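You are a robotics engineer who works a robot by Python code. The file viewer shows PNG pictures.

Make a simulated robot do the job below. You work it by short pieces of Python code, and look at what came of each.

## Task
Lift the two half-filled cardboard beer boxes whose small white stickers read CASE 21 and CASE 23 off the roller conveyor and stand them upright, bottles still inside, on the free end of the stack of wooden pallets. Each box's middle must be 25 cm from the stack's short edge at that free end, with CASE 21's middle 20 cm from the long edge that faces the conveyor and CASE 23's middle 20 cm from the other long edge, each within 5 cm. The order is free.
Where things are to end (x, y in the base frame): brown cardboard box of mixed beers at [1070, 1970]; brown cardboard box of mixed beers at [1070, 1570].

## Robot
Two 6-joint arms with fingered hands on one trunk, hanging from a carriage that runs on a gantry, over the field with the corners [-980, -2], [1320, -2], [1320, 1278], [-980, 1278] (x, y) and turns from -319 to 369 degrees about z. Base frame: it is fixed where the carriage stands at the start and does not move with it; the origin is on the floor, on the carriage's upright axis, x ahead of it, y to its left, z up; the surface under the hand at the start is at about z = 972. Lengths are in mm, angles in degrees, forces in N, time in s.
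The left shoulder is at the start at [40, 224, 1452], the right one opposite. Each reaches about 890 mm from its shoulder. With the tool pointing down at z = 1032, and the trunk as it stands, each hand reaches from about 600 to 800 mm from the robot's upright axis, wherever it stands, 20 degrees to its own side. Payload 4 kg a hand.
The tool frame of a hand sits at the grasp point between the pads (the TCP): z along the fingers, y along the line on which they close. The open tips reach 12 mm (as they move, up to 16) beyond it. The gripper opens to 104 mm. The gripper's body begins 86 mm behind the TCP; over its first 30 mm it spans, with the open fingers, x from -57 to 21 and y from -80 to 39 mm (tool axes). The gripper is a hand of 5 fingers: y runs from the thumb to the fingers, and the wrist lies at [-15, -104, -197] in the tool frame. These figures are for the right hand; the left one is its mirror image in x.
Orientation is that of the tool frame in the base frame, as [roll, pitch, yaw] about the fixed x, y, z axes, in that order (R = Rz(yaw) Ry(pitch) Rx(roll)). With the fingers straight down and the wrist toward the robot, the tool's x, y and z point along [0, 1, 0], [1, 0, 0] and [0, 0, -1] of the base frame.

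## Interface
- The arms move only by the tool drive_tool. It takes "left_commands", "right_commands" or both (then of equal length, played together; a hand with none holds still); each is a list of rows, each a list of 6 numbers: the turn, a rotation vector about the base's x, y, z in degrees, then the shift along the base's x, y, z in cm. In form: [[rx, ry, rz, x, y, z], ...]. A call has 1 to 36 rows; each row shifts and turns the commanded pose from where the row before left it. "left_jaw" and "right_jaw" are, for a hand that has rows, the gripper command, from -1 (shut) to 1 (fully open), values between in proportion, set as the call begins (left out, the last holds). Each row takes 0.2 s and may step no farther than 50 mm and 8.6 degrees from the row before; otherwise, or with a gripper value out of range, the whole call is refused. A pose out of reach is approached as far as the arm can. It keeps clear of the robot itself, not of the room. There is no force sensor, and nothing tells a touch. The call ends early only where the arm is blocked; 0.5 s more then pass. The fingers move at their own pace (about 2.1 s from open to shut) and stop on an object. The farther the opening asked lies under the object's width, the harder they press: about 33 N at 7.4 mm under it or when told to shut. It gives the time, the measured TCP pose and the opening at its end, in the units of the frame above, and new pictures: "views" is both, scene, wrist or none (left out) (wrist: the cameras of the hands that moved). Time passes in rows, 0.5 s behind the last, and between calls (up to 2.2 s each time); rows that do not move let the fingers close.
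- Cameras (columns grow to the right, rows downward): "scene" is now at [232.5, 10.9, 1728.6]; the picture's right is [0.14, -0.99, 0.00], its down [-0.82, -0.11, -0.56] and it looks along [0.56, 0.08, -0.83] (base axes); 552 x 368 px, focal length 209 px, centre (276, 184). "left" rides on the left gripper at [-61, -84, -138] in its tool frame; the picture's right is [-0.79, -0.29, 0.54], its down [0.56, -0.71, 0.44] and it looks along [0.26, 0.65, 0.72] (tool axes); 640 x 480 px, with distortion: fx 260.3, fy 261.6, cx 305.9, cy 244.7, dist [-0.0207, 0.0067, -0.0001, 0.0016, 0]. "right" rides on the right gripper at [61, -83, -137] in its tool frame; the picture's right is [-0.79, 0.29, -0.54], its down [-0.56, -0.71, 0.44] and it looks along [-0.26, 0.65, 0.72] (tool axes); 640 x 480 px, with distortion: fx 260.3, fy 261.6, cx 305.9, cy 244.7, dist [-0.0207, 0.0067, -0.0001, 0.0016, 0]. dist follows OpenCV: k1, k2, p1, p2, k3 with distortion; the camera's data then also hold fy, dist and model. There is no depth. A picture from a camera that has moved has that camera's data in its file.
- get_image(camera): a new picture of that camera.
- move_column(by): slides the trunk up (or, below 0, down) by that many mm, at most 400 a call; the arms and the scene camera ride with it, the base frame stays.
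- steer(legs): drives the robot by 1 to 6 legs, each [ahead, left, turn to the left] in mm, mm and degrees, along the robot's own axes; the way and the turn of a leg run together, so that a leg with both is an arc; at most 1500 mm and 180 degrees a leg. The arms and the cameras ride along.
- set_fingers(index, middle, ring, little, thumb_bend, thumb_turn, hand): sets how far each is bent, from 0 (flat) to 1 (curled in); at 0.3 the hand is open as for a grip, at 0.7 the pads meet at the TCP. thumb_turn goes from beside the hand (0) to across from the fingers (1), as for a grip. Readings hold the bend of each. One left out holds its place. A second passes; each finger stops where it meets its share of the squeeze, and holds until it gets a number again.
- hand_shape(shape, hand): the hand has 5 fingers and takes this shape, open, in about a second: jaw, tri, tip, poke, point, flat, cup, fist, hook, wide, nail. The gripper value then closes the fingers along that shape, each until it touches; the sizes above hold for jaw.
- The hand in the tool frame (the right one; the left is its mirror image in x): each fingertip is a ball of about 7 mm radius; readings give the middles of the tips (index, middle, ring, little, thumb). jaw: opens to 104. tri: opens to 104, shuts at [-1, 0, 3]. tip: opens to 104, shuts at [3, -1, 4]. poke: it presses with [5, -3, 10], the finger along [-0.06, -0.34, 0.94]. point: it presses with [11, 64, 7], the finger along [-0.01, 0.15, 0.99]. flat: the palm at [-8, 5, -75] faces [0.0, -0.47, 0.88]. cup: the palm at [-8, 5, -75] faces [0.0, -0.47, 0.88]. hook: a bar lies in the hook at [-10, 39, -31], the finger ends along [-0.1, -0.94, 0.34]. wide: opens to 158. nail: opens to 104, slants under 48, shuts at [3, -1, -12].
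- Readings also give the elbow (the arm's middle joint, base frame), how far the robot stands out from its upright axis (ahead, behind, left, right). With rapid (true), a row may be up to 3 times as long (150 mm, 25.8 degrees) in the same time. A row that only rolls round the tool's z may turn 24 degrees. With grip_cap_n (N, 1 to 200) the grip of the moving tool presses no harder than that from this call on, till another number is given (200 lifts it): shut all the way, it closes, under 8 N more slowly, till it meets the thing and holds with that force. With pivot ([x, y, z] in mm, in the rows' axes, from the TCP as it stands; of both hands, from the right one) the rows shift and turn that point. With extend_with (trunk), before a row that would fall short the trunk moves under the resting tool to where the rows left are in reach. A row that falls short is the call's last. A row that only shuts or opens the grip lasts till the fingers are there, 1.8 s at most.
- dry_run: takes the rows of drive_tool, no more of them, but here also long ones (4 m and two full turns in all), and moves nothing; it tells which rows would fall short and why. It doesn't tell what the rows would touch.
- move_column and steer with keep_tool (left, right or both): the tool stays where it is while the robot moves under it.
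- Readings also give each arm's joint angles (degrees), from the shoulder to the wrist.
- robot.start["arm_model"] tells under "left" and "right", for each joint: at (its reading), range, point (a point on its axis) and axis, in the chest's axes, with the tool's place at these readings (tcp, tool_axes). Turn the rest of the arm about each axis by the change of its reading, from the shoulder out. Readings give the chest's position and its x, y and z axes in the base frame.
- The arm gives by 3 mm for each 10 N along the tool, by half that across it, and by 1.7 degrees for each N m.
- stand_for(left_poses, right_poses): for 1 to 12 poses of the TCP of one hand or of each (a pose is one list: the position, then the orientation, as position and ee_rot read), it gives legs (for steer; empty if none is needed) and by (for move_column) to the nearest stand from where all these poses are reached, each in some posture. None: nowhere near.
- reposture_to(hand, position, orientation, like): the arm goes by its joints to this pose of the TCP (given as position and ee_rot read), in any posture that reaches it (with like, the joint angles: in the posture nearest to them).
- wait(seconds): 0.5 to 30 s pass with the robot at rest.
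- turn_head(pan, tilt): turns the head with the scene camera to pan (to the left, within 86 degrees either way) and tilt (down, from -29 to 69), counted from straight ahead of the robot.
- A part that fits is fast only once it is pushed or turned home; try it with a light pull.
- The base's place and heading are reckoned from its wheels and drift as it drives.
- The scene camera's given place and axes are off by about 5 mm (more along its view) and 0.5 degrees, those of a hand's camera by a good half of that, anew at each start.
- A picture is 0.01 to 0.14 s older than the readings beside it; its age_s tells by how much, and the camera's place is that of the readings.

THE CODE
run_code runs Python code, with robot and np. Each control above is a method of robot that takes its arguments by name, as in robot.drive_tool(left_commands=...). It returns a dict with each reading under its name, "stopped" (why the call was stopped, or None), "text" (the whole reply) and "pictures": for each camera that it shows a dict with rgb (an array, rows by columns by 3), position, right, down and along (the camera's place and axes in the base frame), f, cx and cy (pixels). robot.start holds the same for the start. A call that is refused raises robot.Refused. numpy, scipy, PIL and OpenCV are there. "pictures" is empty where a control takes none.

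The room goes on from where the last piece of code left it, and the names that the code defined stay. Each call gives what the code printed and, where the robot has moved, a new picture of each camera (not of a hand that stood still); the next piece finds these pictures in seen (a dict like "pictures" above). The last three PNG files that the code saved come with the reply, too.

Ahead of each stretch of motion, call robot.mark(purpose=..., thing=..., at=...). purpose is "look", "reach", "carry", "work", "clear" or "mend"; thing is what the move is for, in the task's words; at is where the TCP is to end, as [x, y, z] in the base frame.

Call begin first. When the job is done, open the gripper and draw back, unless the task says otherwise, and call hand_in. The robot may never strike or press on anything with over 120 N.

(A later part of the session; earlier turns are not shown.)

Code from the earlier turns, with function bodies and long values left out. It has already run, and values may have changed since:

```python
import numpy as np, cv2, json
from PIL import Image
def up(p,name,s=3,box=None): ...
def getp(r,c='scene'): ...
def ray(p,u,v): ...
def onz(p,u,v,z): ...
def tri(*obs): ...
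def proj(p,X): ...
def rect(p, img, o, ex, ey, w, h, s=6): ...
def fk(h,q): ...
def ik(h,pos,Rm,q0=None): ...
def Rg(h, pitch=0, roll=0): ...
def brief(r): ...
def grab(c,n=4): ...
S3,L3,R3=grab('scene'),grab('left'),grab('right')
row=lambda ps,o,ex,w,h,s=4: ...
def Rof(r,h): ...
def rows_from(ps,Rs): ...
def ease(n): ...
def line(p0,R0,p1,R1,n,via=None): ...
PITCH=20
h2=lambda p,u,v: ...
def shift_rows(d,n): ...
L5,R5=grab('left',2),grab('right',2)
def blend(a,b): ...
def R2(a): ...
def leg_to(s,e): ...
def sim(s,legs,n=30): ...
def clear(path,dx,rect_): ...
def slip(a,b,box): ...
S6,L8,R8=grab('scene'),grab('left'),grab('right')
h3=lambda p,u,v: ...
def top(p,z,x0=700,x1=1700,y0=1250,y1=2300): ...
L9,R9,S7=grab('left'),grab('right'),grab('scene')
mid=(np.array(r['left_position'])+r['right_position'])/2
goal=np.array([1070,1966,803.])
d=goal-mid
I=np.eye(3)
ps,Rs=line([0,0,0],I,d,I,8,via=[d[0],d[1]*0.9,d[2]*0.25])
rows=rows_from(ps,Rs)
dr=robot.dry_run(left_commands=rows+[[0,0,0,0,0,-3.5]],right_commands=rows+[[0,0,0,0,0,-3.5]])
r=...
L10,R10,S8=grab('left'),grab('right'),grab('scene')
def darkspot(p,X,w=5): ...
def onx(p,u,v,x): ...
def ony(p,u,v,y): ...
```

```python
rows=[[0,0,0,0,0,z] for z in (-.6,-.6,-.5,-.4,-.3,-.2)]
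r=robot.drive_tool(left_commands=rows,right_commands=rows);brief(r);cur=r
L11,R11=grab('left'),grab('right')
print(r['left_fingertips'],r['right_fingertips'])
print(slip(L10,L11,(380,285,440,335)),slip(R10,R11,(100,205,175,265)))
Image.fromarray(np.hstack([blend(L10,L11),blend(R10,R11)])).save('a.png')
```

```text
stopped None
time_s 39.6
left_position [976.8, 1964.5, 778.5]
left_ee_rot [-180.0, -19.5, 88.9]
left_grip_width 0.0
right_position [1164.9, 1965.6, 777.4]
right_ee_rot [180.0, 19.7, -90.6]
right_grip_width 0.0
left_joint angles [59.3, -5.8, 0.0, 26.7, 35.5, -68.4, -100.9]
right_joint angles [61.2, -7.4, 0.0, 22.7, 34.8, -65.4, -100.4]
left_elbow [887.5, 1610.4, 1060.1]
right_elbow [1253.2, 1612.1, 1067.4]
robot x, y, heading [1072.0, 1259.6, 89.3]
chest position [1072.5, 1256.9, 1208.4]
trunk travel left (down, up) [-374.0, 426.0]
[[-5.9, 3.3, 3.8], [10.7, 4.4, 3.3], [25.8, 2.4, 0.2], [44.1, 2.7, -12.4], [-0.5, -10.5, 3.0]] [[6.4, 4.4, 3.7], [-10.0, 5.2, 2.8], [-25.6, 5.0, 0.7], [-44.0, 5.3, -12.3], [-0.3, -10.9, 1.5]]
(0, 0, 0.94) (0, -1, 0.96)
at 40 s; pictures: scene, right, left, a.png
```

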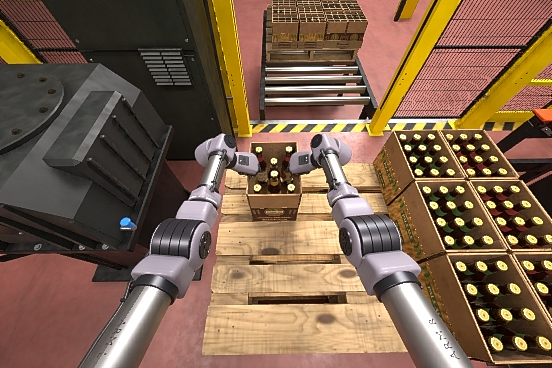

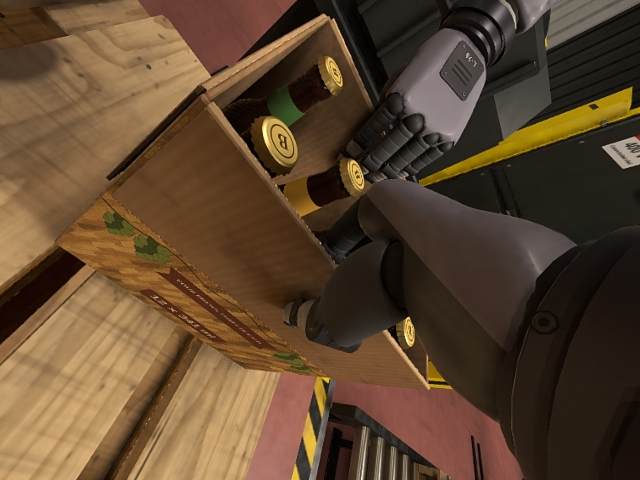

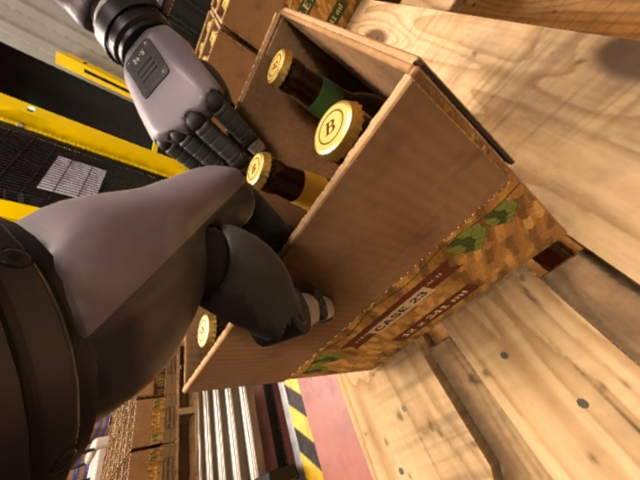

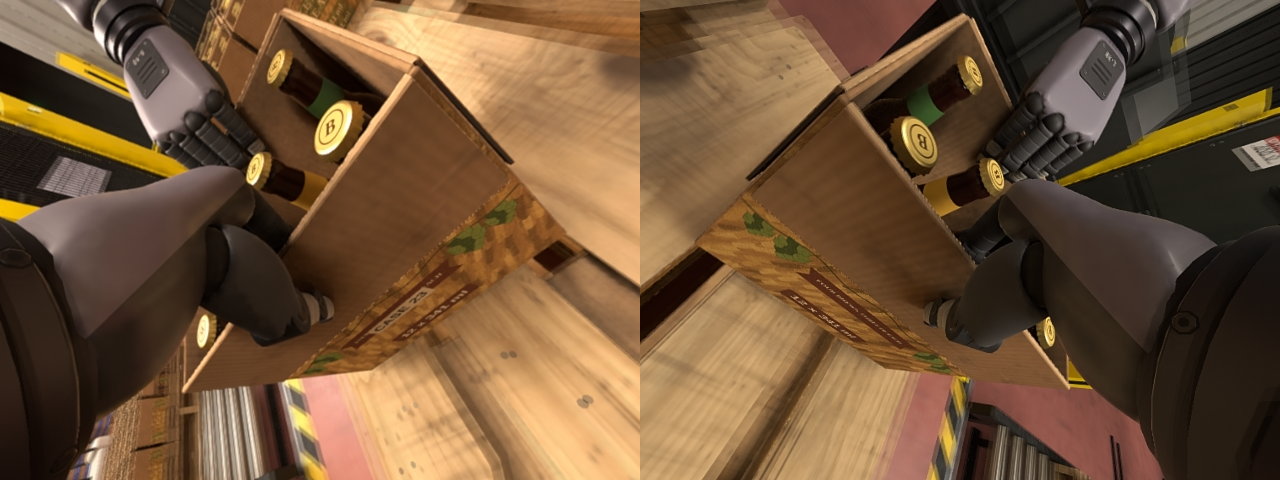

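```python
robot.mark(purpose='clear',thing='beer box CASE 23',at=[976,1842,890])
r=robot.drive_tool(left_commands=[[0]*6],right_commands=[[0]*6],left_jaw=0.0,right_jaw=0.0)
print(r['stopped'],r['left_grip_width'],r['right_grip_width'],r['left_position'],r['chest position'])
L12,R12=grab('left',2),grab('right',2)
print(slip(L11,L12,(380,285,440,335)),slip(R11,R12,(100,205,175,265)))
assert r['left_grip_width']>45 and r['right_grip_width']>45
ps,Rs=line([0,0,0],I,[0,-124,112],I,8,via=[0,0,115])
rows=rows_from(ps,Rs)
r=robot.drive_tool(left_commands=rows,right_commands=rows);brief(r);cur=r
S9=grab('scene');up(S9,'s.png',3)
```

```text
None 51.4 50.5 [975.9, 1971.4, 778.4] [1072.3, 1260.8, 1203.1]
(6, -1, 0.86) (-10, -2, 0.89)
stopped None
time_s 44.7
left_position [975.5, 1842.2, 889.6]
left_ee_rot [179.9, -19.8, 89.0]
left_grip_width 51.4
right_position [1165.3, 1839.9, 888.5]
right_ee_rot [-179.9, 19.9, -90.6]
right_grip_width 50.5
left_joint angles [33.0, -11.0, 0.0, 97.0, 27.8, -107.0, -78.9]
right_joint angles [33.2, -13.7, 0.0, 96.1, 24.6, -106.1, -79.3]
left_elbow [917.8, 1508.9, 934.4]
right_elbow [1217.9, 1507.6, 939.0]
robot x, y, heading [1072.0, 1259.6, 89.3]
chest position [1072.3, 1260.8, 1203.1]
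trunk travel left (down, up) [-374.0, 426.0]
at 45 s; pictures: scene, right, left, s.png
```

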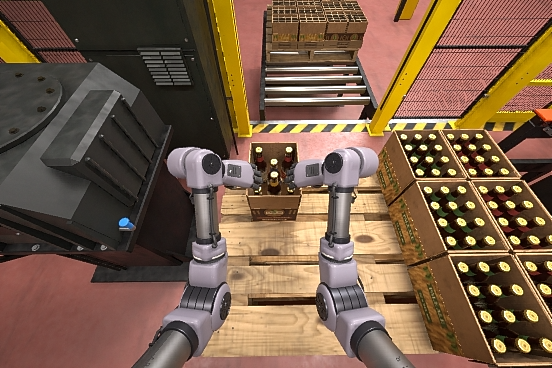

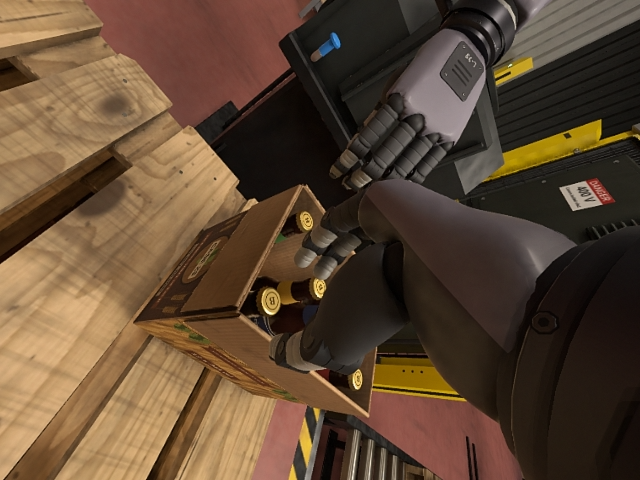

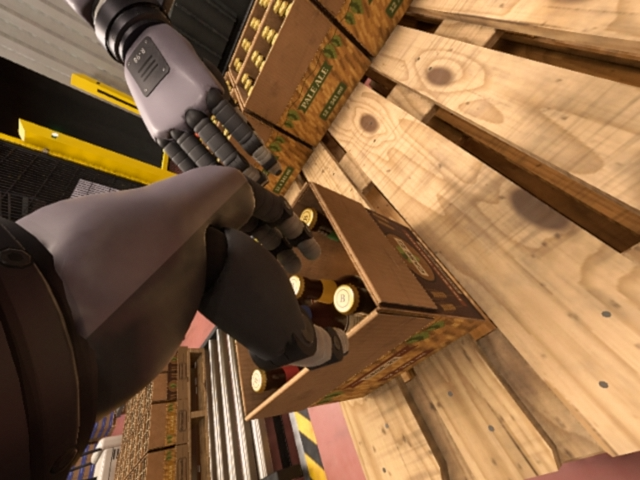

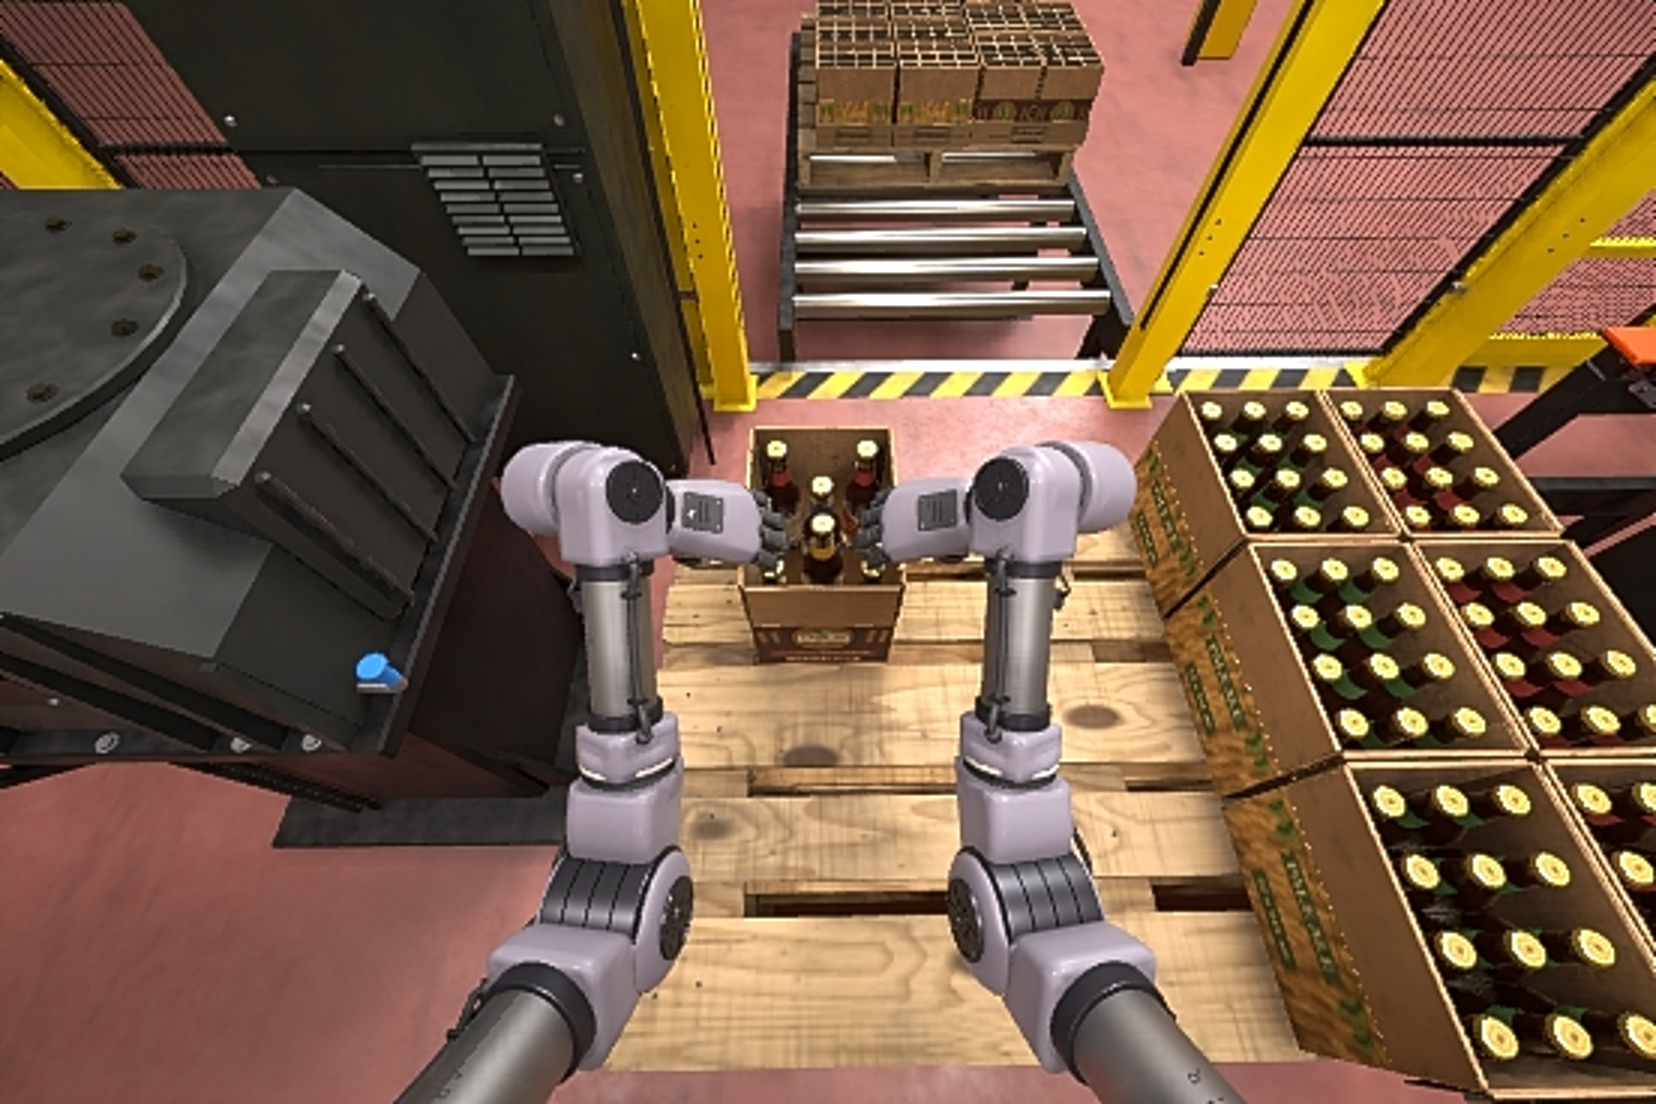

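```python
c=np.array([onz(*h3(S9,u,v),823) for u,v in [(750,428),(893,428),(906,588),(739,588)]]);print(c,c.mean(0))
print([onz(*h3(S9,u,v),577) for u,v in [(606,1068),(1200,1062),(668,590)]])
robot.mark(purpose='reach',thing='beer box CASE 21',at=[1034,311,1175])
r=robot.move_column(by=400);print(r['stopped'],r['left_position'],r['chest position'])
assert r['left_position'][2]>1280
s1=np.array(r['robot x, y, heading'])
leg=leg_to(s1,[450,217,0]);pa=sim(s1,[leg]);print(leg,pa.max(0),pa.min(0))
r=robot.steer(legs=[leg]);brief(r);cur=r
S10,L13,R13=grab('scene'),grab('left'),grab('right')
up(L13,'a.png',2);up(R13,'b.png',2);up(S10,'s.png',3)
```

```text
[[ 968.6 2104.7  823. ]
 [1169.  2103.   823. ]
 [1168.5 1847.5  823. ]
 [ 970.4 1849.2  823. ]] [1069.1 1976.1  823. ]
[array([ 824. , 1374.7,  577. ]), array([1489.3, 1374.2,  577. ]), array([ 815.8, 1981.8,  577. ])]
None [975.9, 1841.6, 1286.2] [1072.4, 1259.6, 1600.9]
[-1303.1637405274173, -337.75670724627054, -89.3] [1096.9 1259.6   89.3] [449.9 216.9   0. ]
stopped None
time_s 56.9
left_position [1060.4, 336.3, 1288.0]
left_ee_rot [179.9, -19.6, 1.4]
left_grip_width 51.4
right_position [1068.3, 148.0, 1290.3]
right_ee_rot [-180.0, 19.8, -178.1]
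right_grip_width 50.5
left_joint angles [33.0, -11.0, 0.0, 97.1, 27.8, -107.1, -78.8]
right_joint angles [33.2, -13.7, 0.0, 96.3, 24.6, -106.3, -79.2]
left_elbow [725.5, 381.1, 1334.1]
right_elbow [735.0, 85.3, 1336.5]
robot x, y, heading [486.7, 218.8, 1.9]
chest position [482.2, 215.8, 1600.6]
trunk travel left (down, up) [-773.0, 27.0]
at 57 s; pictures: scene, right, left, a.png, b.png, s.png
```

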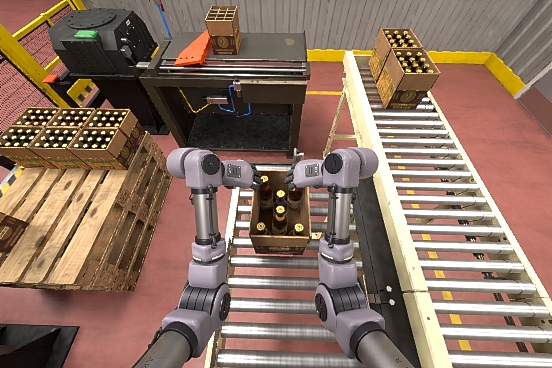

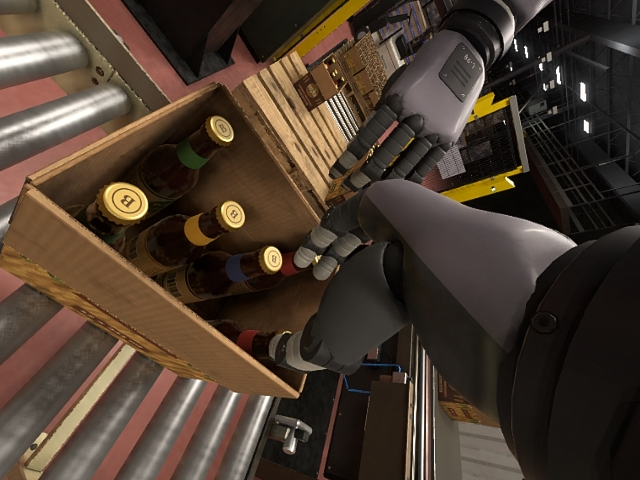

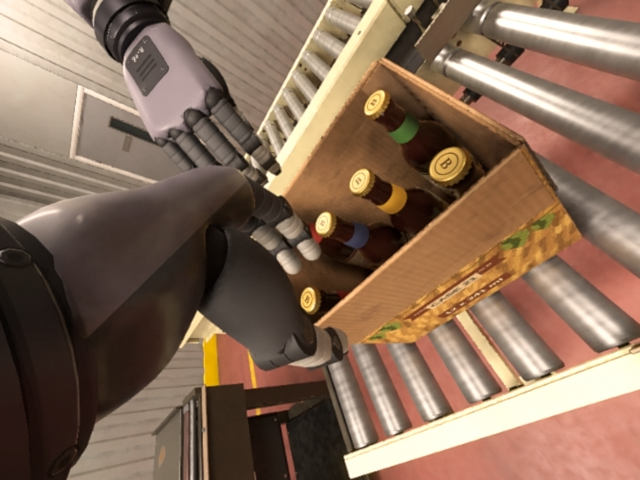

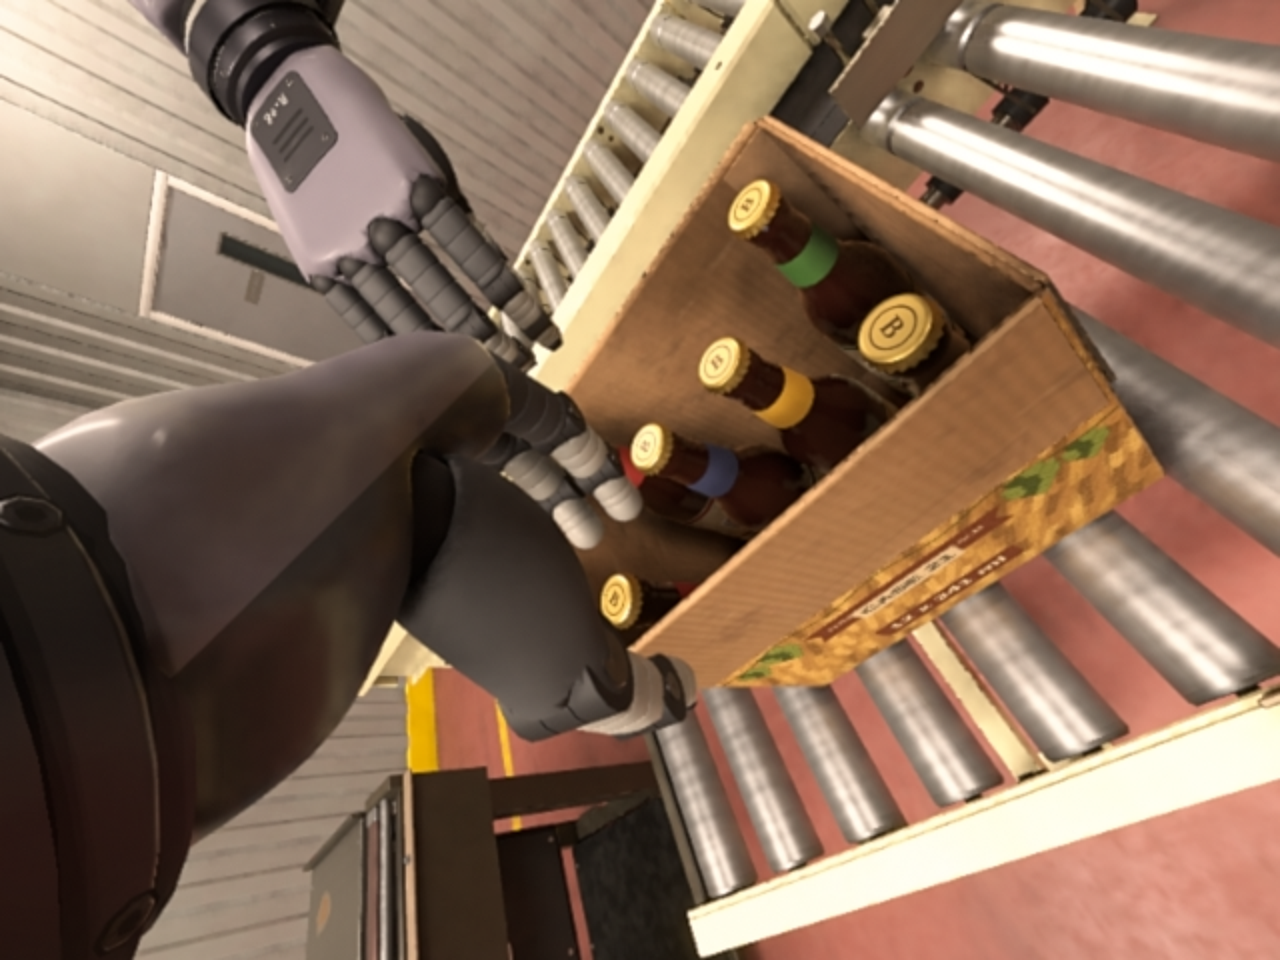

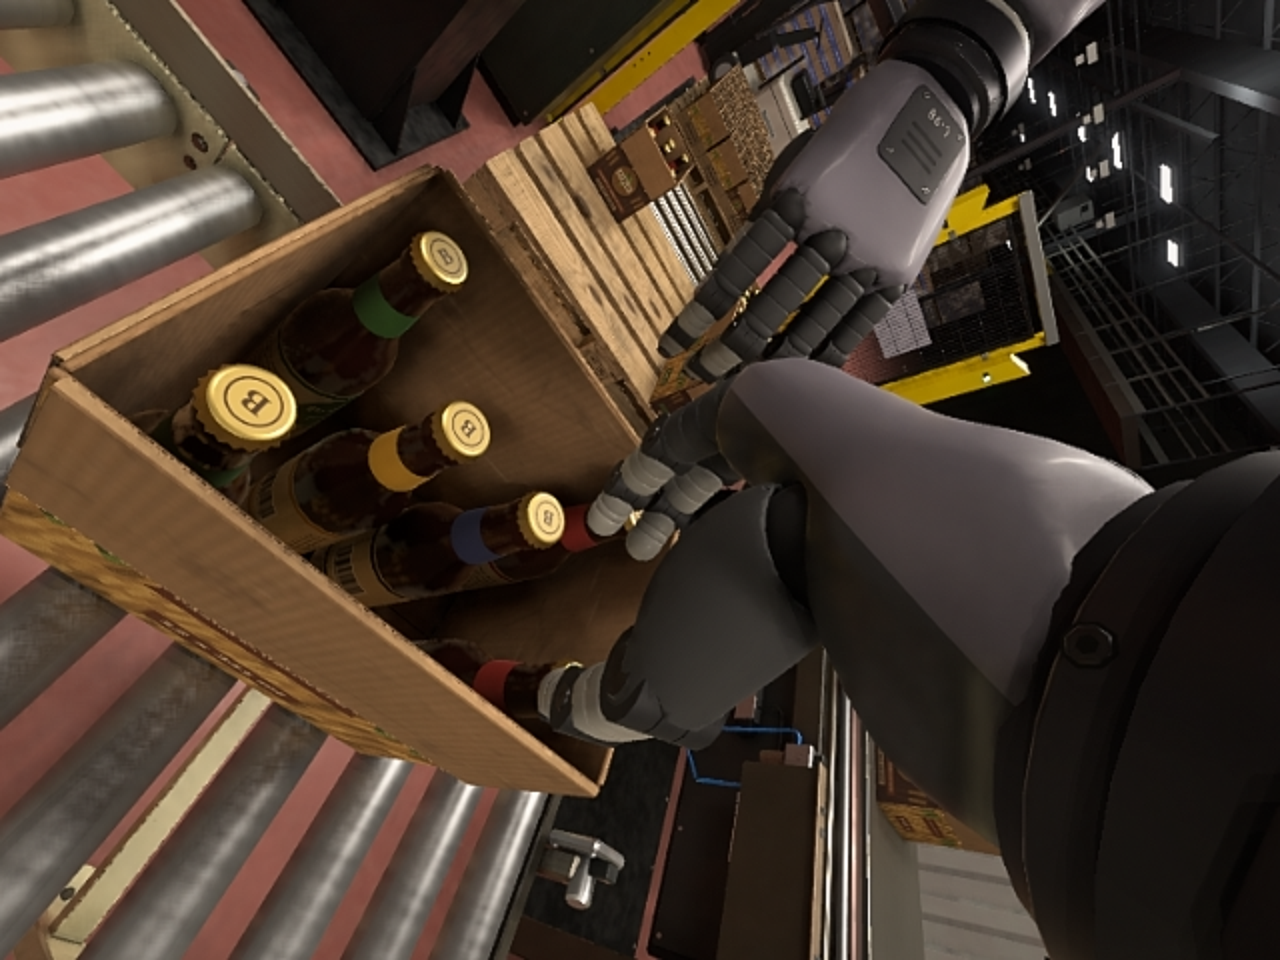

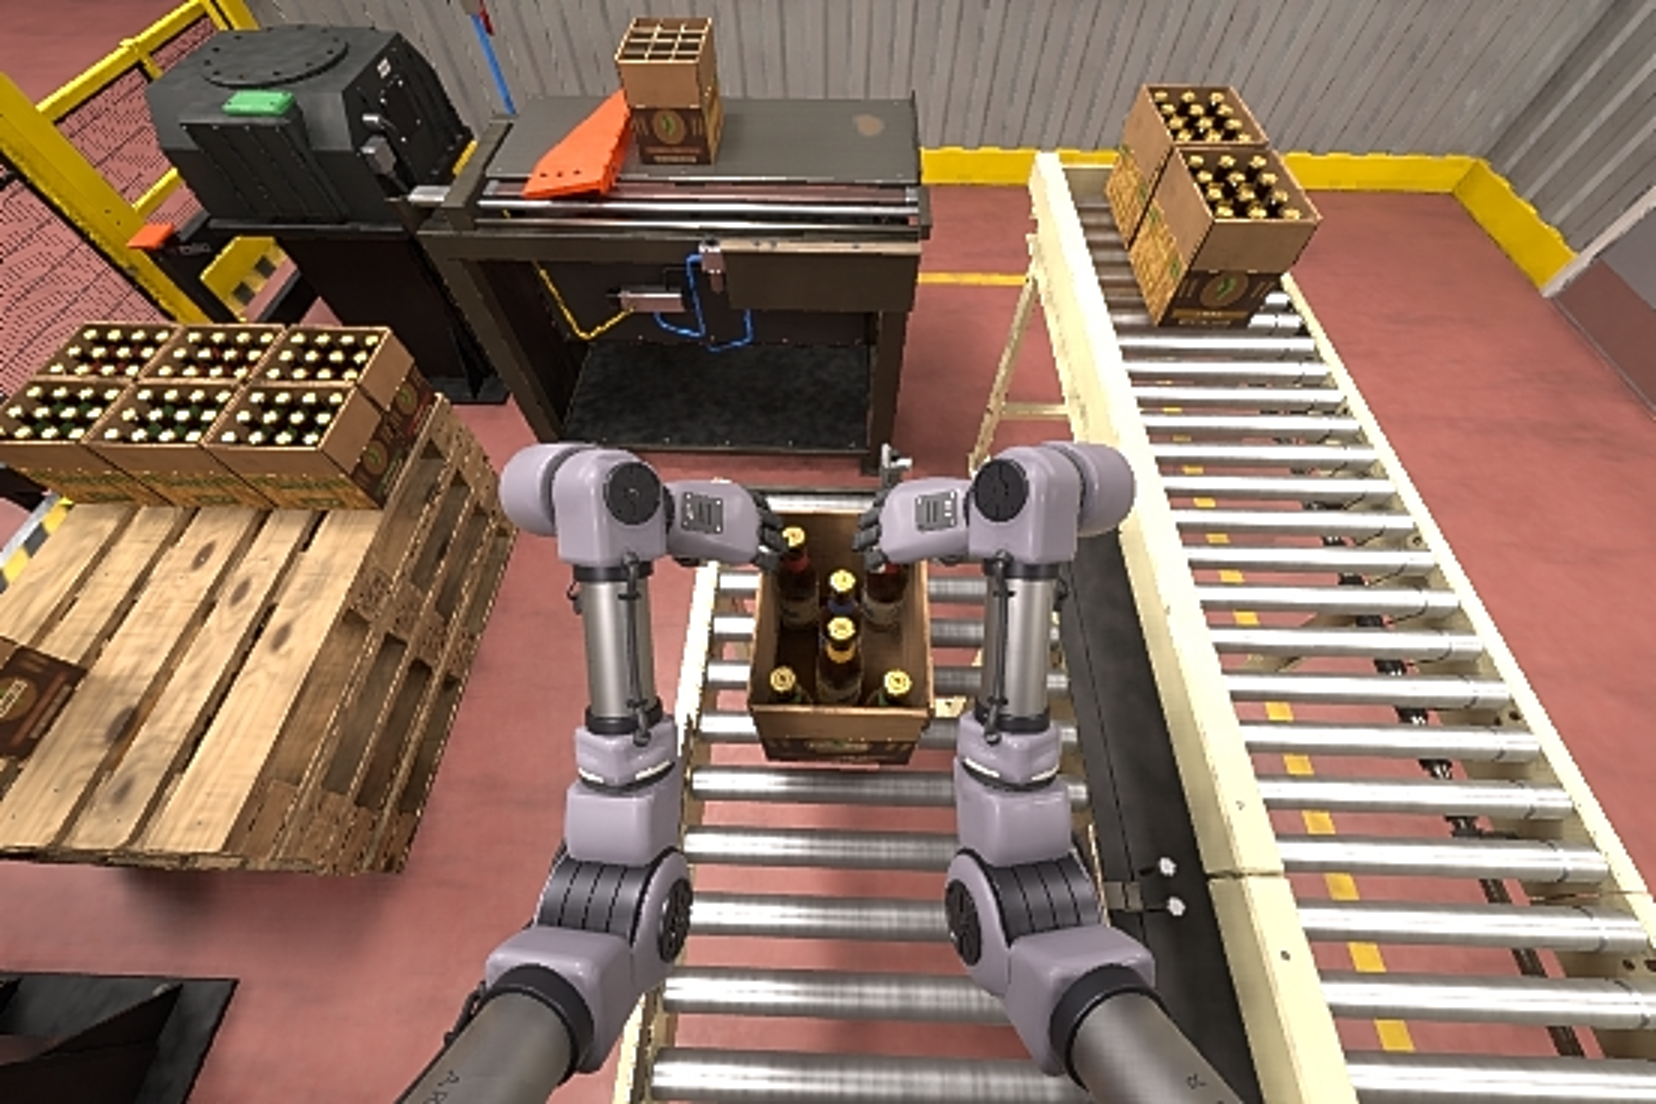

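```python
nl=tri(h2(L13,1048,281),h2(R13,438,168));nr=tri(h2(L13,760,120),h2(R13,53,357))
print(nl,nr)
caps=[tri(h2(L13,895,329),h2(R13,443,259)),tri(h2(L13,751,207),h2(R13,250,402)),tri(h2(L13,720,362),h2(R13,465,428)),tri(h2(L13,647,447),h2(R13,545,518))]
for c in caps: print(c)
print('far-left cap',onz(*h2(L13,617,599),1211),'far right corner',onz(*h2(R13,597,795),1218),onz(*h2(R13,58,378),1218),'left edge',onz(*h2(L13,1040,298),1218),onz(*h2(L13,640,655),1218))
print([onz(*h3(S10,u,v),1218) for u,v in [(747,706),(934,711)]],[onz(*h3(S10,u,v),1211) for u,v in [(782,679),(897,683),(842,580),(841,628),(793,537)]])
print('A for comparison',[onz(*h3(S3,u,v),1211) for u,v in [(770,661),(882,661),(826,565),(826,611),(777,523)]])
```

```text
(array([ 922.8,  311.3, 1215.4]), [5.9, 5.9]) (array([ 922.6,  126.2, 1217.5]), [3.4, 3.4])
(array([ 956.9,  278.5, 1208.8]), [4.5, 4.5])
(array([ 956.3,  156.2, 1210.1]), [3.9, 3.9])
(array([1017.6,  215.9, 1210.2]), [3.2, 3.2])
(array([1079.5,  215.4, 1210. ]), [1.9, 1.9])
far-left cap [1137.4  279.8 1211. ] far right corner [1172.8  120.8 1218. ] [ 930.6  122.5 1218. ] left edge [ 921.9  314.7 1218. ] [1127.5  319.2 1218. ]
[array([ 926.2,  318.7, 1218. ]), array([ 927.3,  118.7, 1218. ])] [array([ 960.3,  284. , 1211. ]), array([ 959.8,  156.7, 1211. ]), array([1088.4,  220.3, 1211. ]), array([1024.4,  220.1, 1211. ]), array([1148.9,  283.8, 1211. ])]
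A for comparison [array([ 481.6,  283.2, 1211. ]), array([ 482. ,  156.8, 1211. ]), array([ 608. ,  220.6, 1211. ]), array([ 544.7,  220.3, 1211. ]), array([ 670.8,  284.1, 1211. ])]
at 57 s; pictures: none, as the robot has not moved
```

```python
tl=np.array([1043,313,1173.]);tr=np.array([1043,123.5,1173.])
pl=line(cur['left_position'],Rof(cur,'left'),tl,Rg('left',PITCH),8,via=[tl[0],tl[1],1288])
pr=line(cur['right_position'],Rof(cur,'right'),tr,Rg('right',PITCH),8,via=[tr[0],tr[1],1288])
r=robot.drive_tool(left_commands=rows_from(*pl),right_commands=rows_from(*pr));brief(r)
ok=r['stopped'] is None and np.linalg.norm(r['left_position']-tl)<7 and np.linalg.norm(r['right_position']-tr)<7
if ok:
    r=robot.drive_tool(left_commands=[[0]*6],right_commands=[[0]*6],left_jaw=-1,right_jaw=-1)
    brief(r);print(r['left_fingertips'],r['right_fingertips'],r['left_bend'],r['right_bend'])
cur=r
L14,R14=grab('left',2),grab('right',2)
Image.fromarray(np.hstack([blend(L5,L14),blend(R5,R14)])).save('a.png')
```

```text
stopped None
time_s 59.5
left_position [1043.1, 314.9, 1213.7]
left_ee_rot [179.8, -20.2, 0.4]
left_grip_width 51.4
right_position [1042.9, 124.6, 1190.0]
right_ee_rot [180.0, 20.0, -179.8]
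right_grip_width 50.5
left_joint angles [25.3, -14.0, 0.0, 94.1, 23.9, -98.6, -86.3]
right_joint angles [22.4, -9.9, 0.0, 95.0, 26.7, -95.6, -85.1]
left_elbow [688.0, 364.3, 1308.9]
right_elbow [683.5, 55.9, 1299.0]
robot x, y, heading [486.5, 218.8, 1.9]
chest position [482.0, 215.7, 1600.6]
trunk travel left (down, up) [-773.0, 27.0]
at 60 s; pictures: scene, right, left, a.png
```

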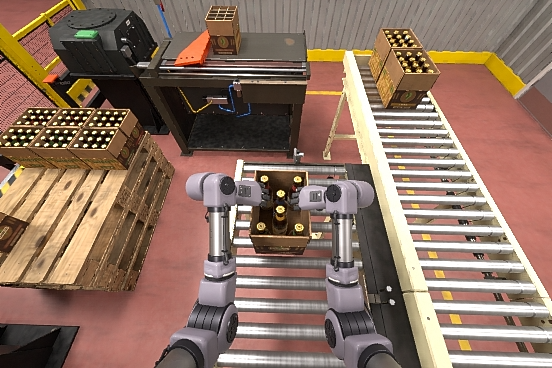

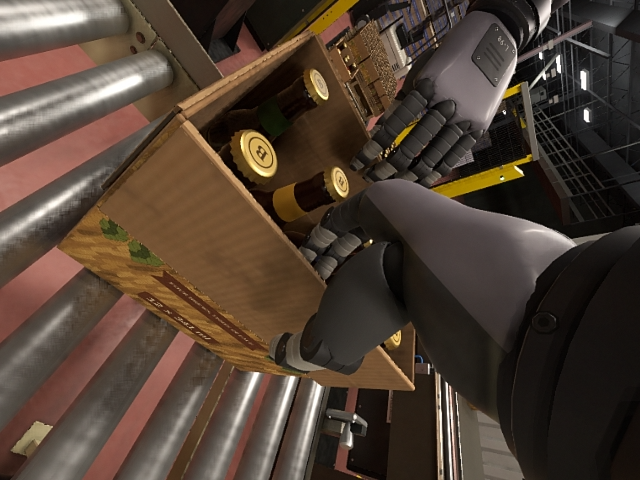

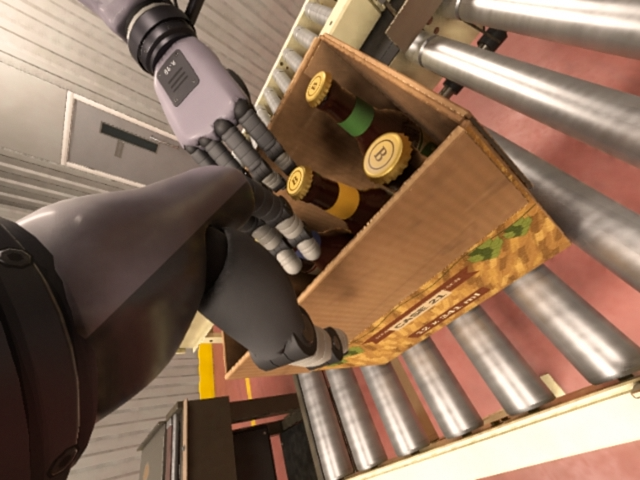

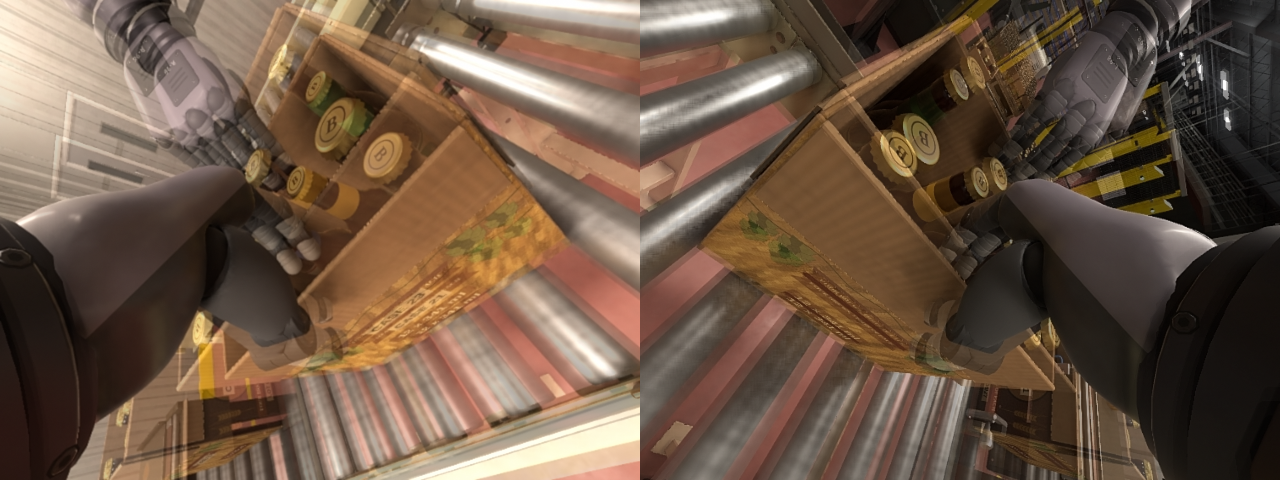

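```python
print(r['text'])
def rest(tl,tr,n=3,pitch=PITCH):
    a=line(cur['left_position'],Rof(cur,'left'),tl,Rg('left',pitch),n);b=line(cur['right_position'],Rof(cur,'right'),tr,Rg('right',pitch),n)
    return rows_from(*a),rows_from(*b)
for dx in (0,8,15):
    a,b=rest(tl+[dx,0,0],tr+[dx,0,0])
    print(dx,robot.dry_run(left_commands=a,right_commands=b)['text'])
```

```text
time_s: 59.5
left_position: [1043.1, 314.9, 1213.7]
left_ee_rot: [179.8, -20.2, 0.4]
left_grip_width: 51.4
left_shape: jaw
left_bend: [0.5, 0.5, 0.5, 0.5, 0.51, 1.0]
left_fingertips: [[-9.4, 32.8, 3.7], [9.3, 33.0, 4.5], [28.8, 33.0, -0.2], [50.2, 33.0, -12.1], [-0.4, -33.3, 3.4]]
left_joint angles: [25.3, -14.0, 0.0, 94.1, 23.9, -98.6, -86.3]
left_elbow: [688.0, 364.3, 1308.9]
left hand out of reach, approached as far as the arm can: row 7 (row 7: the arm would meet the robot's body; short by 20.0 mm and 0.0 degrees)
right_position: [1042.9, 124.6, 1190.0]
right_ee_rot: [180.0, 20.0, -179.8]
right_grip_width: 50.5
right_shape: jaw
right_bend: [0.5, 0.5, 0.5, 0.5, 0.51, 1.0]
right_fingertips: [[8.4, 32.2, 3.6], [-9.5, 33.5, 4.2], [-29.4, 33.0, 0.9], [-49.1, 33.3, -12.2], [-0.7, -33.2, 3.5]]
right_joint angles: [22.4, -9.9, 0.0, 95.0, 26.7, -95.6, -85.1]
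right_elbow: [683.5, 55.9, 1299.0]
left joints allow a turn about the tool's z of: [40.0, 0.0]
right joints allow a turn about the tool's z of: [10.0, -40.0]
trunk travel left (down, up): [-773.0, 27.0]
robot x, y, heading: [486.5, 218.8, 1.9]
stands out: [614.0, 94.0, 290.0, 287.0]
chest position: [482.0, 215.7, 1600.6]
chest axes: [[0.9995, 0.0316, 0.0], [-0.0316, 0.9995, 0.0], [0.0, 0.0, 1.0]]
head pan, tilt: [0.1, 58.1]
0 left hand would fall short: row 1, 2 (row 1: the arm would meet the robot's body; short by 12.0 mm and 0.0 degrees; another posture of the arm reaches the last pose; with extend_with the robot looks for a place from which the rows are in reach)
left fingertips at the last pose, as now bent (base frame): [[1036.0, 280.0, 1165.0], [1054.0, 280.0, 1171.0], [1071.0, 280.0, 1181.0], [1086.0, 279.0, 1200.0], [1044.0, 347.0, 1169.0]]
right fingertips at the last pose, as now bent (base frame): [[1037.0, 155.0, 1167.0], [1054.0, 155.0, 1173.0], [1070.0, 155.0, 1183.0], [1086.0, 155.0, 1202.0], [1044.0, 88.0, 1170.0]]
8 every row is in reach
left fingertips at the last pose, as now bent (base frame): [[1044.0, 280.0, 1165.0], [1062.0, 280.0, 1171.0], [1079.0, 280.0, 1181.0], [1094.0, 279.0, 1200.0], [1052.0, 347.0, 1169.0]]
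right fingertips at the last pose, as now bent (base frame): [[1045.0, 155.0, 1167.0], [1062.0, 155.0, 1173.0], [1079.0, 155.0, 1183.0], [1094.0, 155.0, 1202.0], [1052.0, 88.0, 1170.0]]
15 every row is in reach
left fingertips at the last pose, as now bent (base frame): [[1051.0, 280.0, 1165.0], [1069.0, 280.0, 1171.0], [1085.0, 280.0, 1181.0], [1101.0, 279.0, 1200.0], [1059.0, 347.0, 1169.0]]
right fingertips at the last pose, as now bent (base frame): [[1052.0, 155.0, 1167.0], [1069.0, 155.0, 1173.0], [1085.0, 155.0, 1183.0], [1101.0, 155.0, 1202.0], [1059.0, 88.0, 1170.0]]
at 60 s; pictures: scene
```

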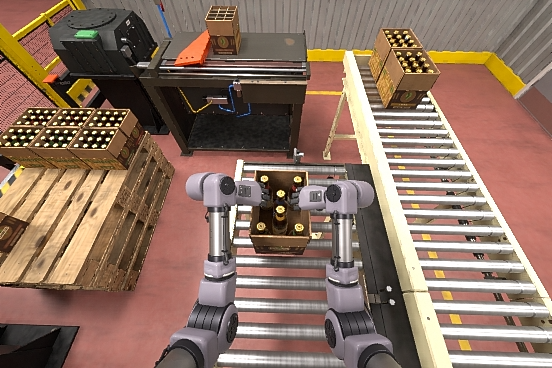

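```python
tl=np.array([1051,313.5,1173.]);tr=np.array([1051,124,1173.])
a,b=rest(tl,tr,3,19)
ps,Rs=line([0,0,0],I,[25,18,135],I,9,via=[6,6,50])
lift=rows_from(ps,Rs)
t=robot.dry_run(left_commands=a+lift,right_commands=b+lift)['text'];print(t)
if 'every row is in reach' in t:
    robot.mark(purpose='reach',thing='beer box CASE 21',at=[1051,313,1173])
    r=robot.drive_tool(left_commands=a,right_commands=b);brief(r)
    ok=r['stopped'] is None and np.linalg.norm(r['left_position']-tl)<7 and np.linalg.norm(r['right_position']-tr)<7
    if ok:
        r=robot.drive_tool(left_commands=[[0]*6],right_commands=[[0]*6],left_jaw=-1,right_jaw=-1)
        brief(r);print(r['left_fingertips'],r['right_fingertips'],r['left_bend'],r['right_bend'])
    cur=r
    L14,R14=grab('left',2),grab('right',2)
```

```text
every row is in reach
left fingertips at the last pose, as now bent (base frame): [[1069.0, 298.0, 1300.0], [1087.0, 298.0, 1306.0], [1104.0, 298.0, 1316.0], [1120.0, 298.0, 1334.0], [1077.0, 365.0, 1304.0]]
right fingertips at the last pose, as now bent (base frame): [[1070.0, 174.0, 1302.0], [1087.0, 174.0, 1308.0], [1104.0, 174.0, 1318.0], [1120.0, 174.0, 1336.0], [1077.0, 107.0, 1305.0]]
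stopped None
time_s 60.6
left_position [1050.1, 313.9, 1173.1]
left_ee_rot [-179.6, -19.2, -0.1]
left_grip_width 51.4
right_position [1051.0, 122.9, 1172.4]
right_ee_rot [179.9, 19.1, 179.9]
right_grip_width 50.5
left_joint angles [25.4, -13.0, 0.0, 86.3, 24.4, -92.8, -89.3]
right_joint angles [23.3, -9.2, 0.0, 90.7, 27.2, -92.9, -85.7]
left_elbow [692.8, 373.2, 1310.2]
right_elbow [688.9, 56.0, 1299.3]
robot x, y, heading [486.4, 218.8, 1.9]
chest position [482.0, 215.7, 1600.6]
trunk travel left (down, up) [-773.0, 27.0]
stopped None
time_s 63.3
left_position [1049.8, 313.7, 1172.9]
left_ee_rot [-179.8, -18.8, -0.7]
left_grip_width 0.1
right_position [1051.0, 123.1, 1171.9]
right_ee_rot [-179.8, 19.1, -179.6]
right_grip_width 0.1
left_joint angles [25.7, -12.9, 0.0, 85.9, 24.8, -93.1, -89.4]
right_joint angles [23.5, -9.2, 0.0, 90.4, 27.2, -93.1, -86.1]
left_elbow [691.4, 370.7, 1309.2]
right_elbow [696.6, 55.3, 1301.7]
robot x, y, heading [486.5, 218.8, 1.9]
chest position [481.9, 215.8, 1600.6]
trunk travel left (down, up) [-773.0, 27.0]
[[-5.3, 4.6, 3.3], [10.6, 5.1, 4.1], [26.2, 4.8, 1.7], [44.2, 4.2, -10.8], [0.9, -10.5, 3.0]] [[5.5, 4.4, 3.8], [-9.3, 3.9, 1.8], [-26.0, 3.4, 0.8], [-43.7, 3.7, -12.2], [-1.0, -10.0, 3.3]] [0.71, 0.7, 0.7, 0.71, 0.68, 1.0] [0.7, 0.71, 0.7, 0.71, 0.68, 1.0]
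at 63 s; pictures: scene, right, left
```

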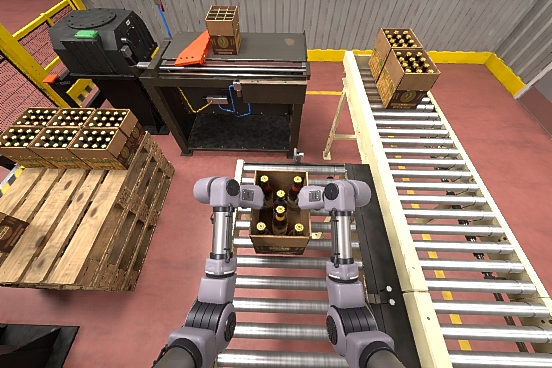

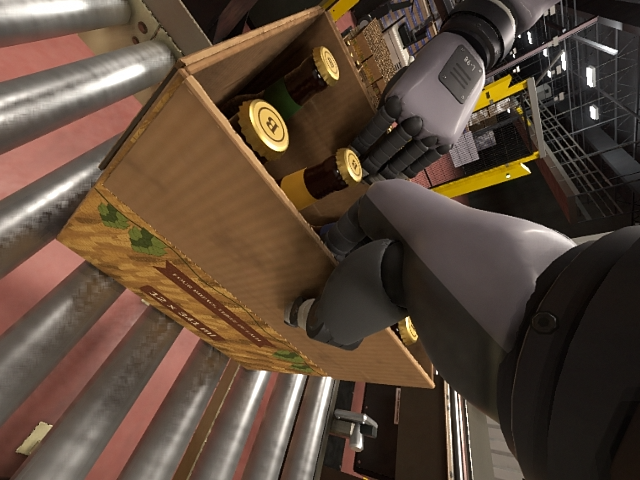

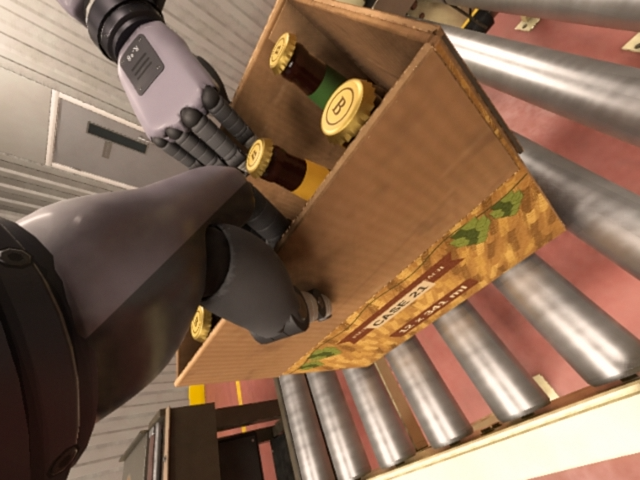

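```python
print('sensor',tri(h3(S10,886,452),h2(R13,580,893)))
t=robot.dry_run(left_commands=lift,right_commands=lift)['text'];print(t)
assert 'every row is in reach' in t
robot.mark(purpose='carry',thing='beer box CASE 21',at=[976,1574,778])
r=robot.drive_tool(left_commands=lift,right_commands=lift);brief(r);cur=r
L15,R15=grab('left',2),grab('right',2)
sl=slip(L14,L15,(380,280,440,330));sr=slip(R14,R15,(100,200,175,260));print(sl,sr)
assert r['stopped'] is None and r['left_position'][2]>1298 and r['right_position'][2]>1298
assert abs(sl[0])+abs(sl[1])<7 and abs(sr[0])+abs(sr[1])<7
s1=np.array(r['robot x, y, heading'])
m=(np.array(r['left_position'])+r['right_position'])[:2]/2
rel=R2(-s1[2])@(m-s1[:2]);hd=s1[2]+90
g=np.array([1070,1574])-R2(hd)@rel;print(rel,g)
leg=leg_to(s1,[g[0],g[1],hd]);pa=sim(s1,[leg]);print(leg,clear(pa,rel[0],(1330,1480,30,170)),clear(pa,rel[0],(2000,3000,0,1300)))
r=robot.steer(legs=[leg]);brief(r);cur=r
S11,L16,R16=grab('scene'),grab('left'),grab('right');up(S11,'s.png',3)
print(slip(L14,L16,(380,280,440,330)),slip(R14,R16,(100,200,175,260)))
```

```text
sensor (array([1591.5,  131.6,  874. ]), [2.3, 2.3])
every row is in reach
left fingertips at the last pose, as now bent (base frame): [[1072.0, 326.0, 1302.0], [1087.0, 326.0, 1306.0], [1101.0, 326.0, 1314.0], [1114.0, 327.0, 1331.0], [1078.0, 341.0, 1304.0]]
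right fingertips at the last pose, as now bent (base frame): [[1072.0, 145.0, 1302.0], [1086.0, 146.0, 1310.0], [1101.0, 145.0, 1316.0], [1114.0, 145.0, 1334.0], [1078.0, 131.0, 1306.0]]
stopped None
time_s 65.6
left_position [1071.4, 328.9, 1305.0]
left_ee_rot [-179.7, -18.6, -0.6]
left_grip_width 0.1
right_position [1073.0, 140.4, 1307.7]
right_ee_rot [-179.7, 18.9, -179.5]
right_grip_width 0.1
left_joint angles [37.7, -11.3, 0.0, 92.9, 28.4, -108.8, -78.6]
right_joint angles [36.3, -12.6, 0.0, 95.4, 25.6, -108.0, -76.1]
left_elbow [746.3, 377.5, 1352.8]
right_elbow [750.7, 76.2, 1349.1]
robot x, y, heading [486.5, 218.8, 1.9]
chest position [480.1, 216.3, 1601.0]
trunk travel left (down, up) [-773.0, 27.0]
(-2, 2, 0.93) (-1, 3, 0.89)
[585.9  -3.6] [1085.9  988.3]
[1078.9319161308515, 97.91715064213456, 90.0] 76.91807299258743 489.98551662797604
stopped None
time_s 71.0
left_position [977.2, 1583.3, 1305.9]
left_ee_rot [-179.7, -18.7, 89.2]
left_grip_width 0.1
right_position [1166.5, 1584.1, 1307.6]
right_ee_rot [-179.9, 18.9, -89.8]
right_grip_width 0.1
left_joint angles [37.7, -11.2, 0.0, 92.7, 28.5, -108.7, -78.7]
right_joint angles [36.2, -12.6, 0.0, 95.4, 25.5, -108.0, -76.2]
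left_elbow [924.8, 1258.1, 1350.1]
right_elbow [1229.9, 1256.7, 1345.7]
robot x, y, heading [1091.6, 994.9, 91.6]
chest position [1090.8, 989.5, 1599.1]
trunk travel left (down, up) [-773.0, 27.0]
(-4, 5, 0.74) (2, 7, 0.78)
at 71 s; pictures: scene, right, left, s.png
```

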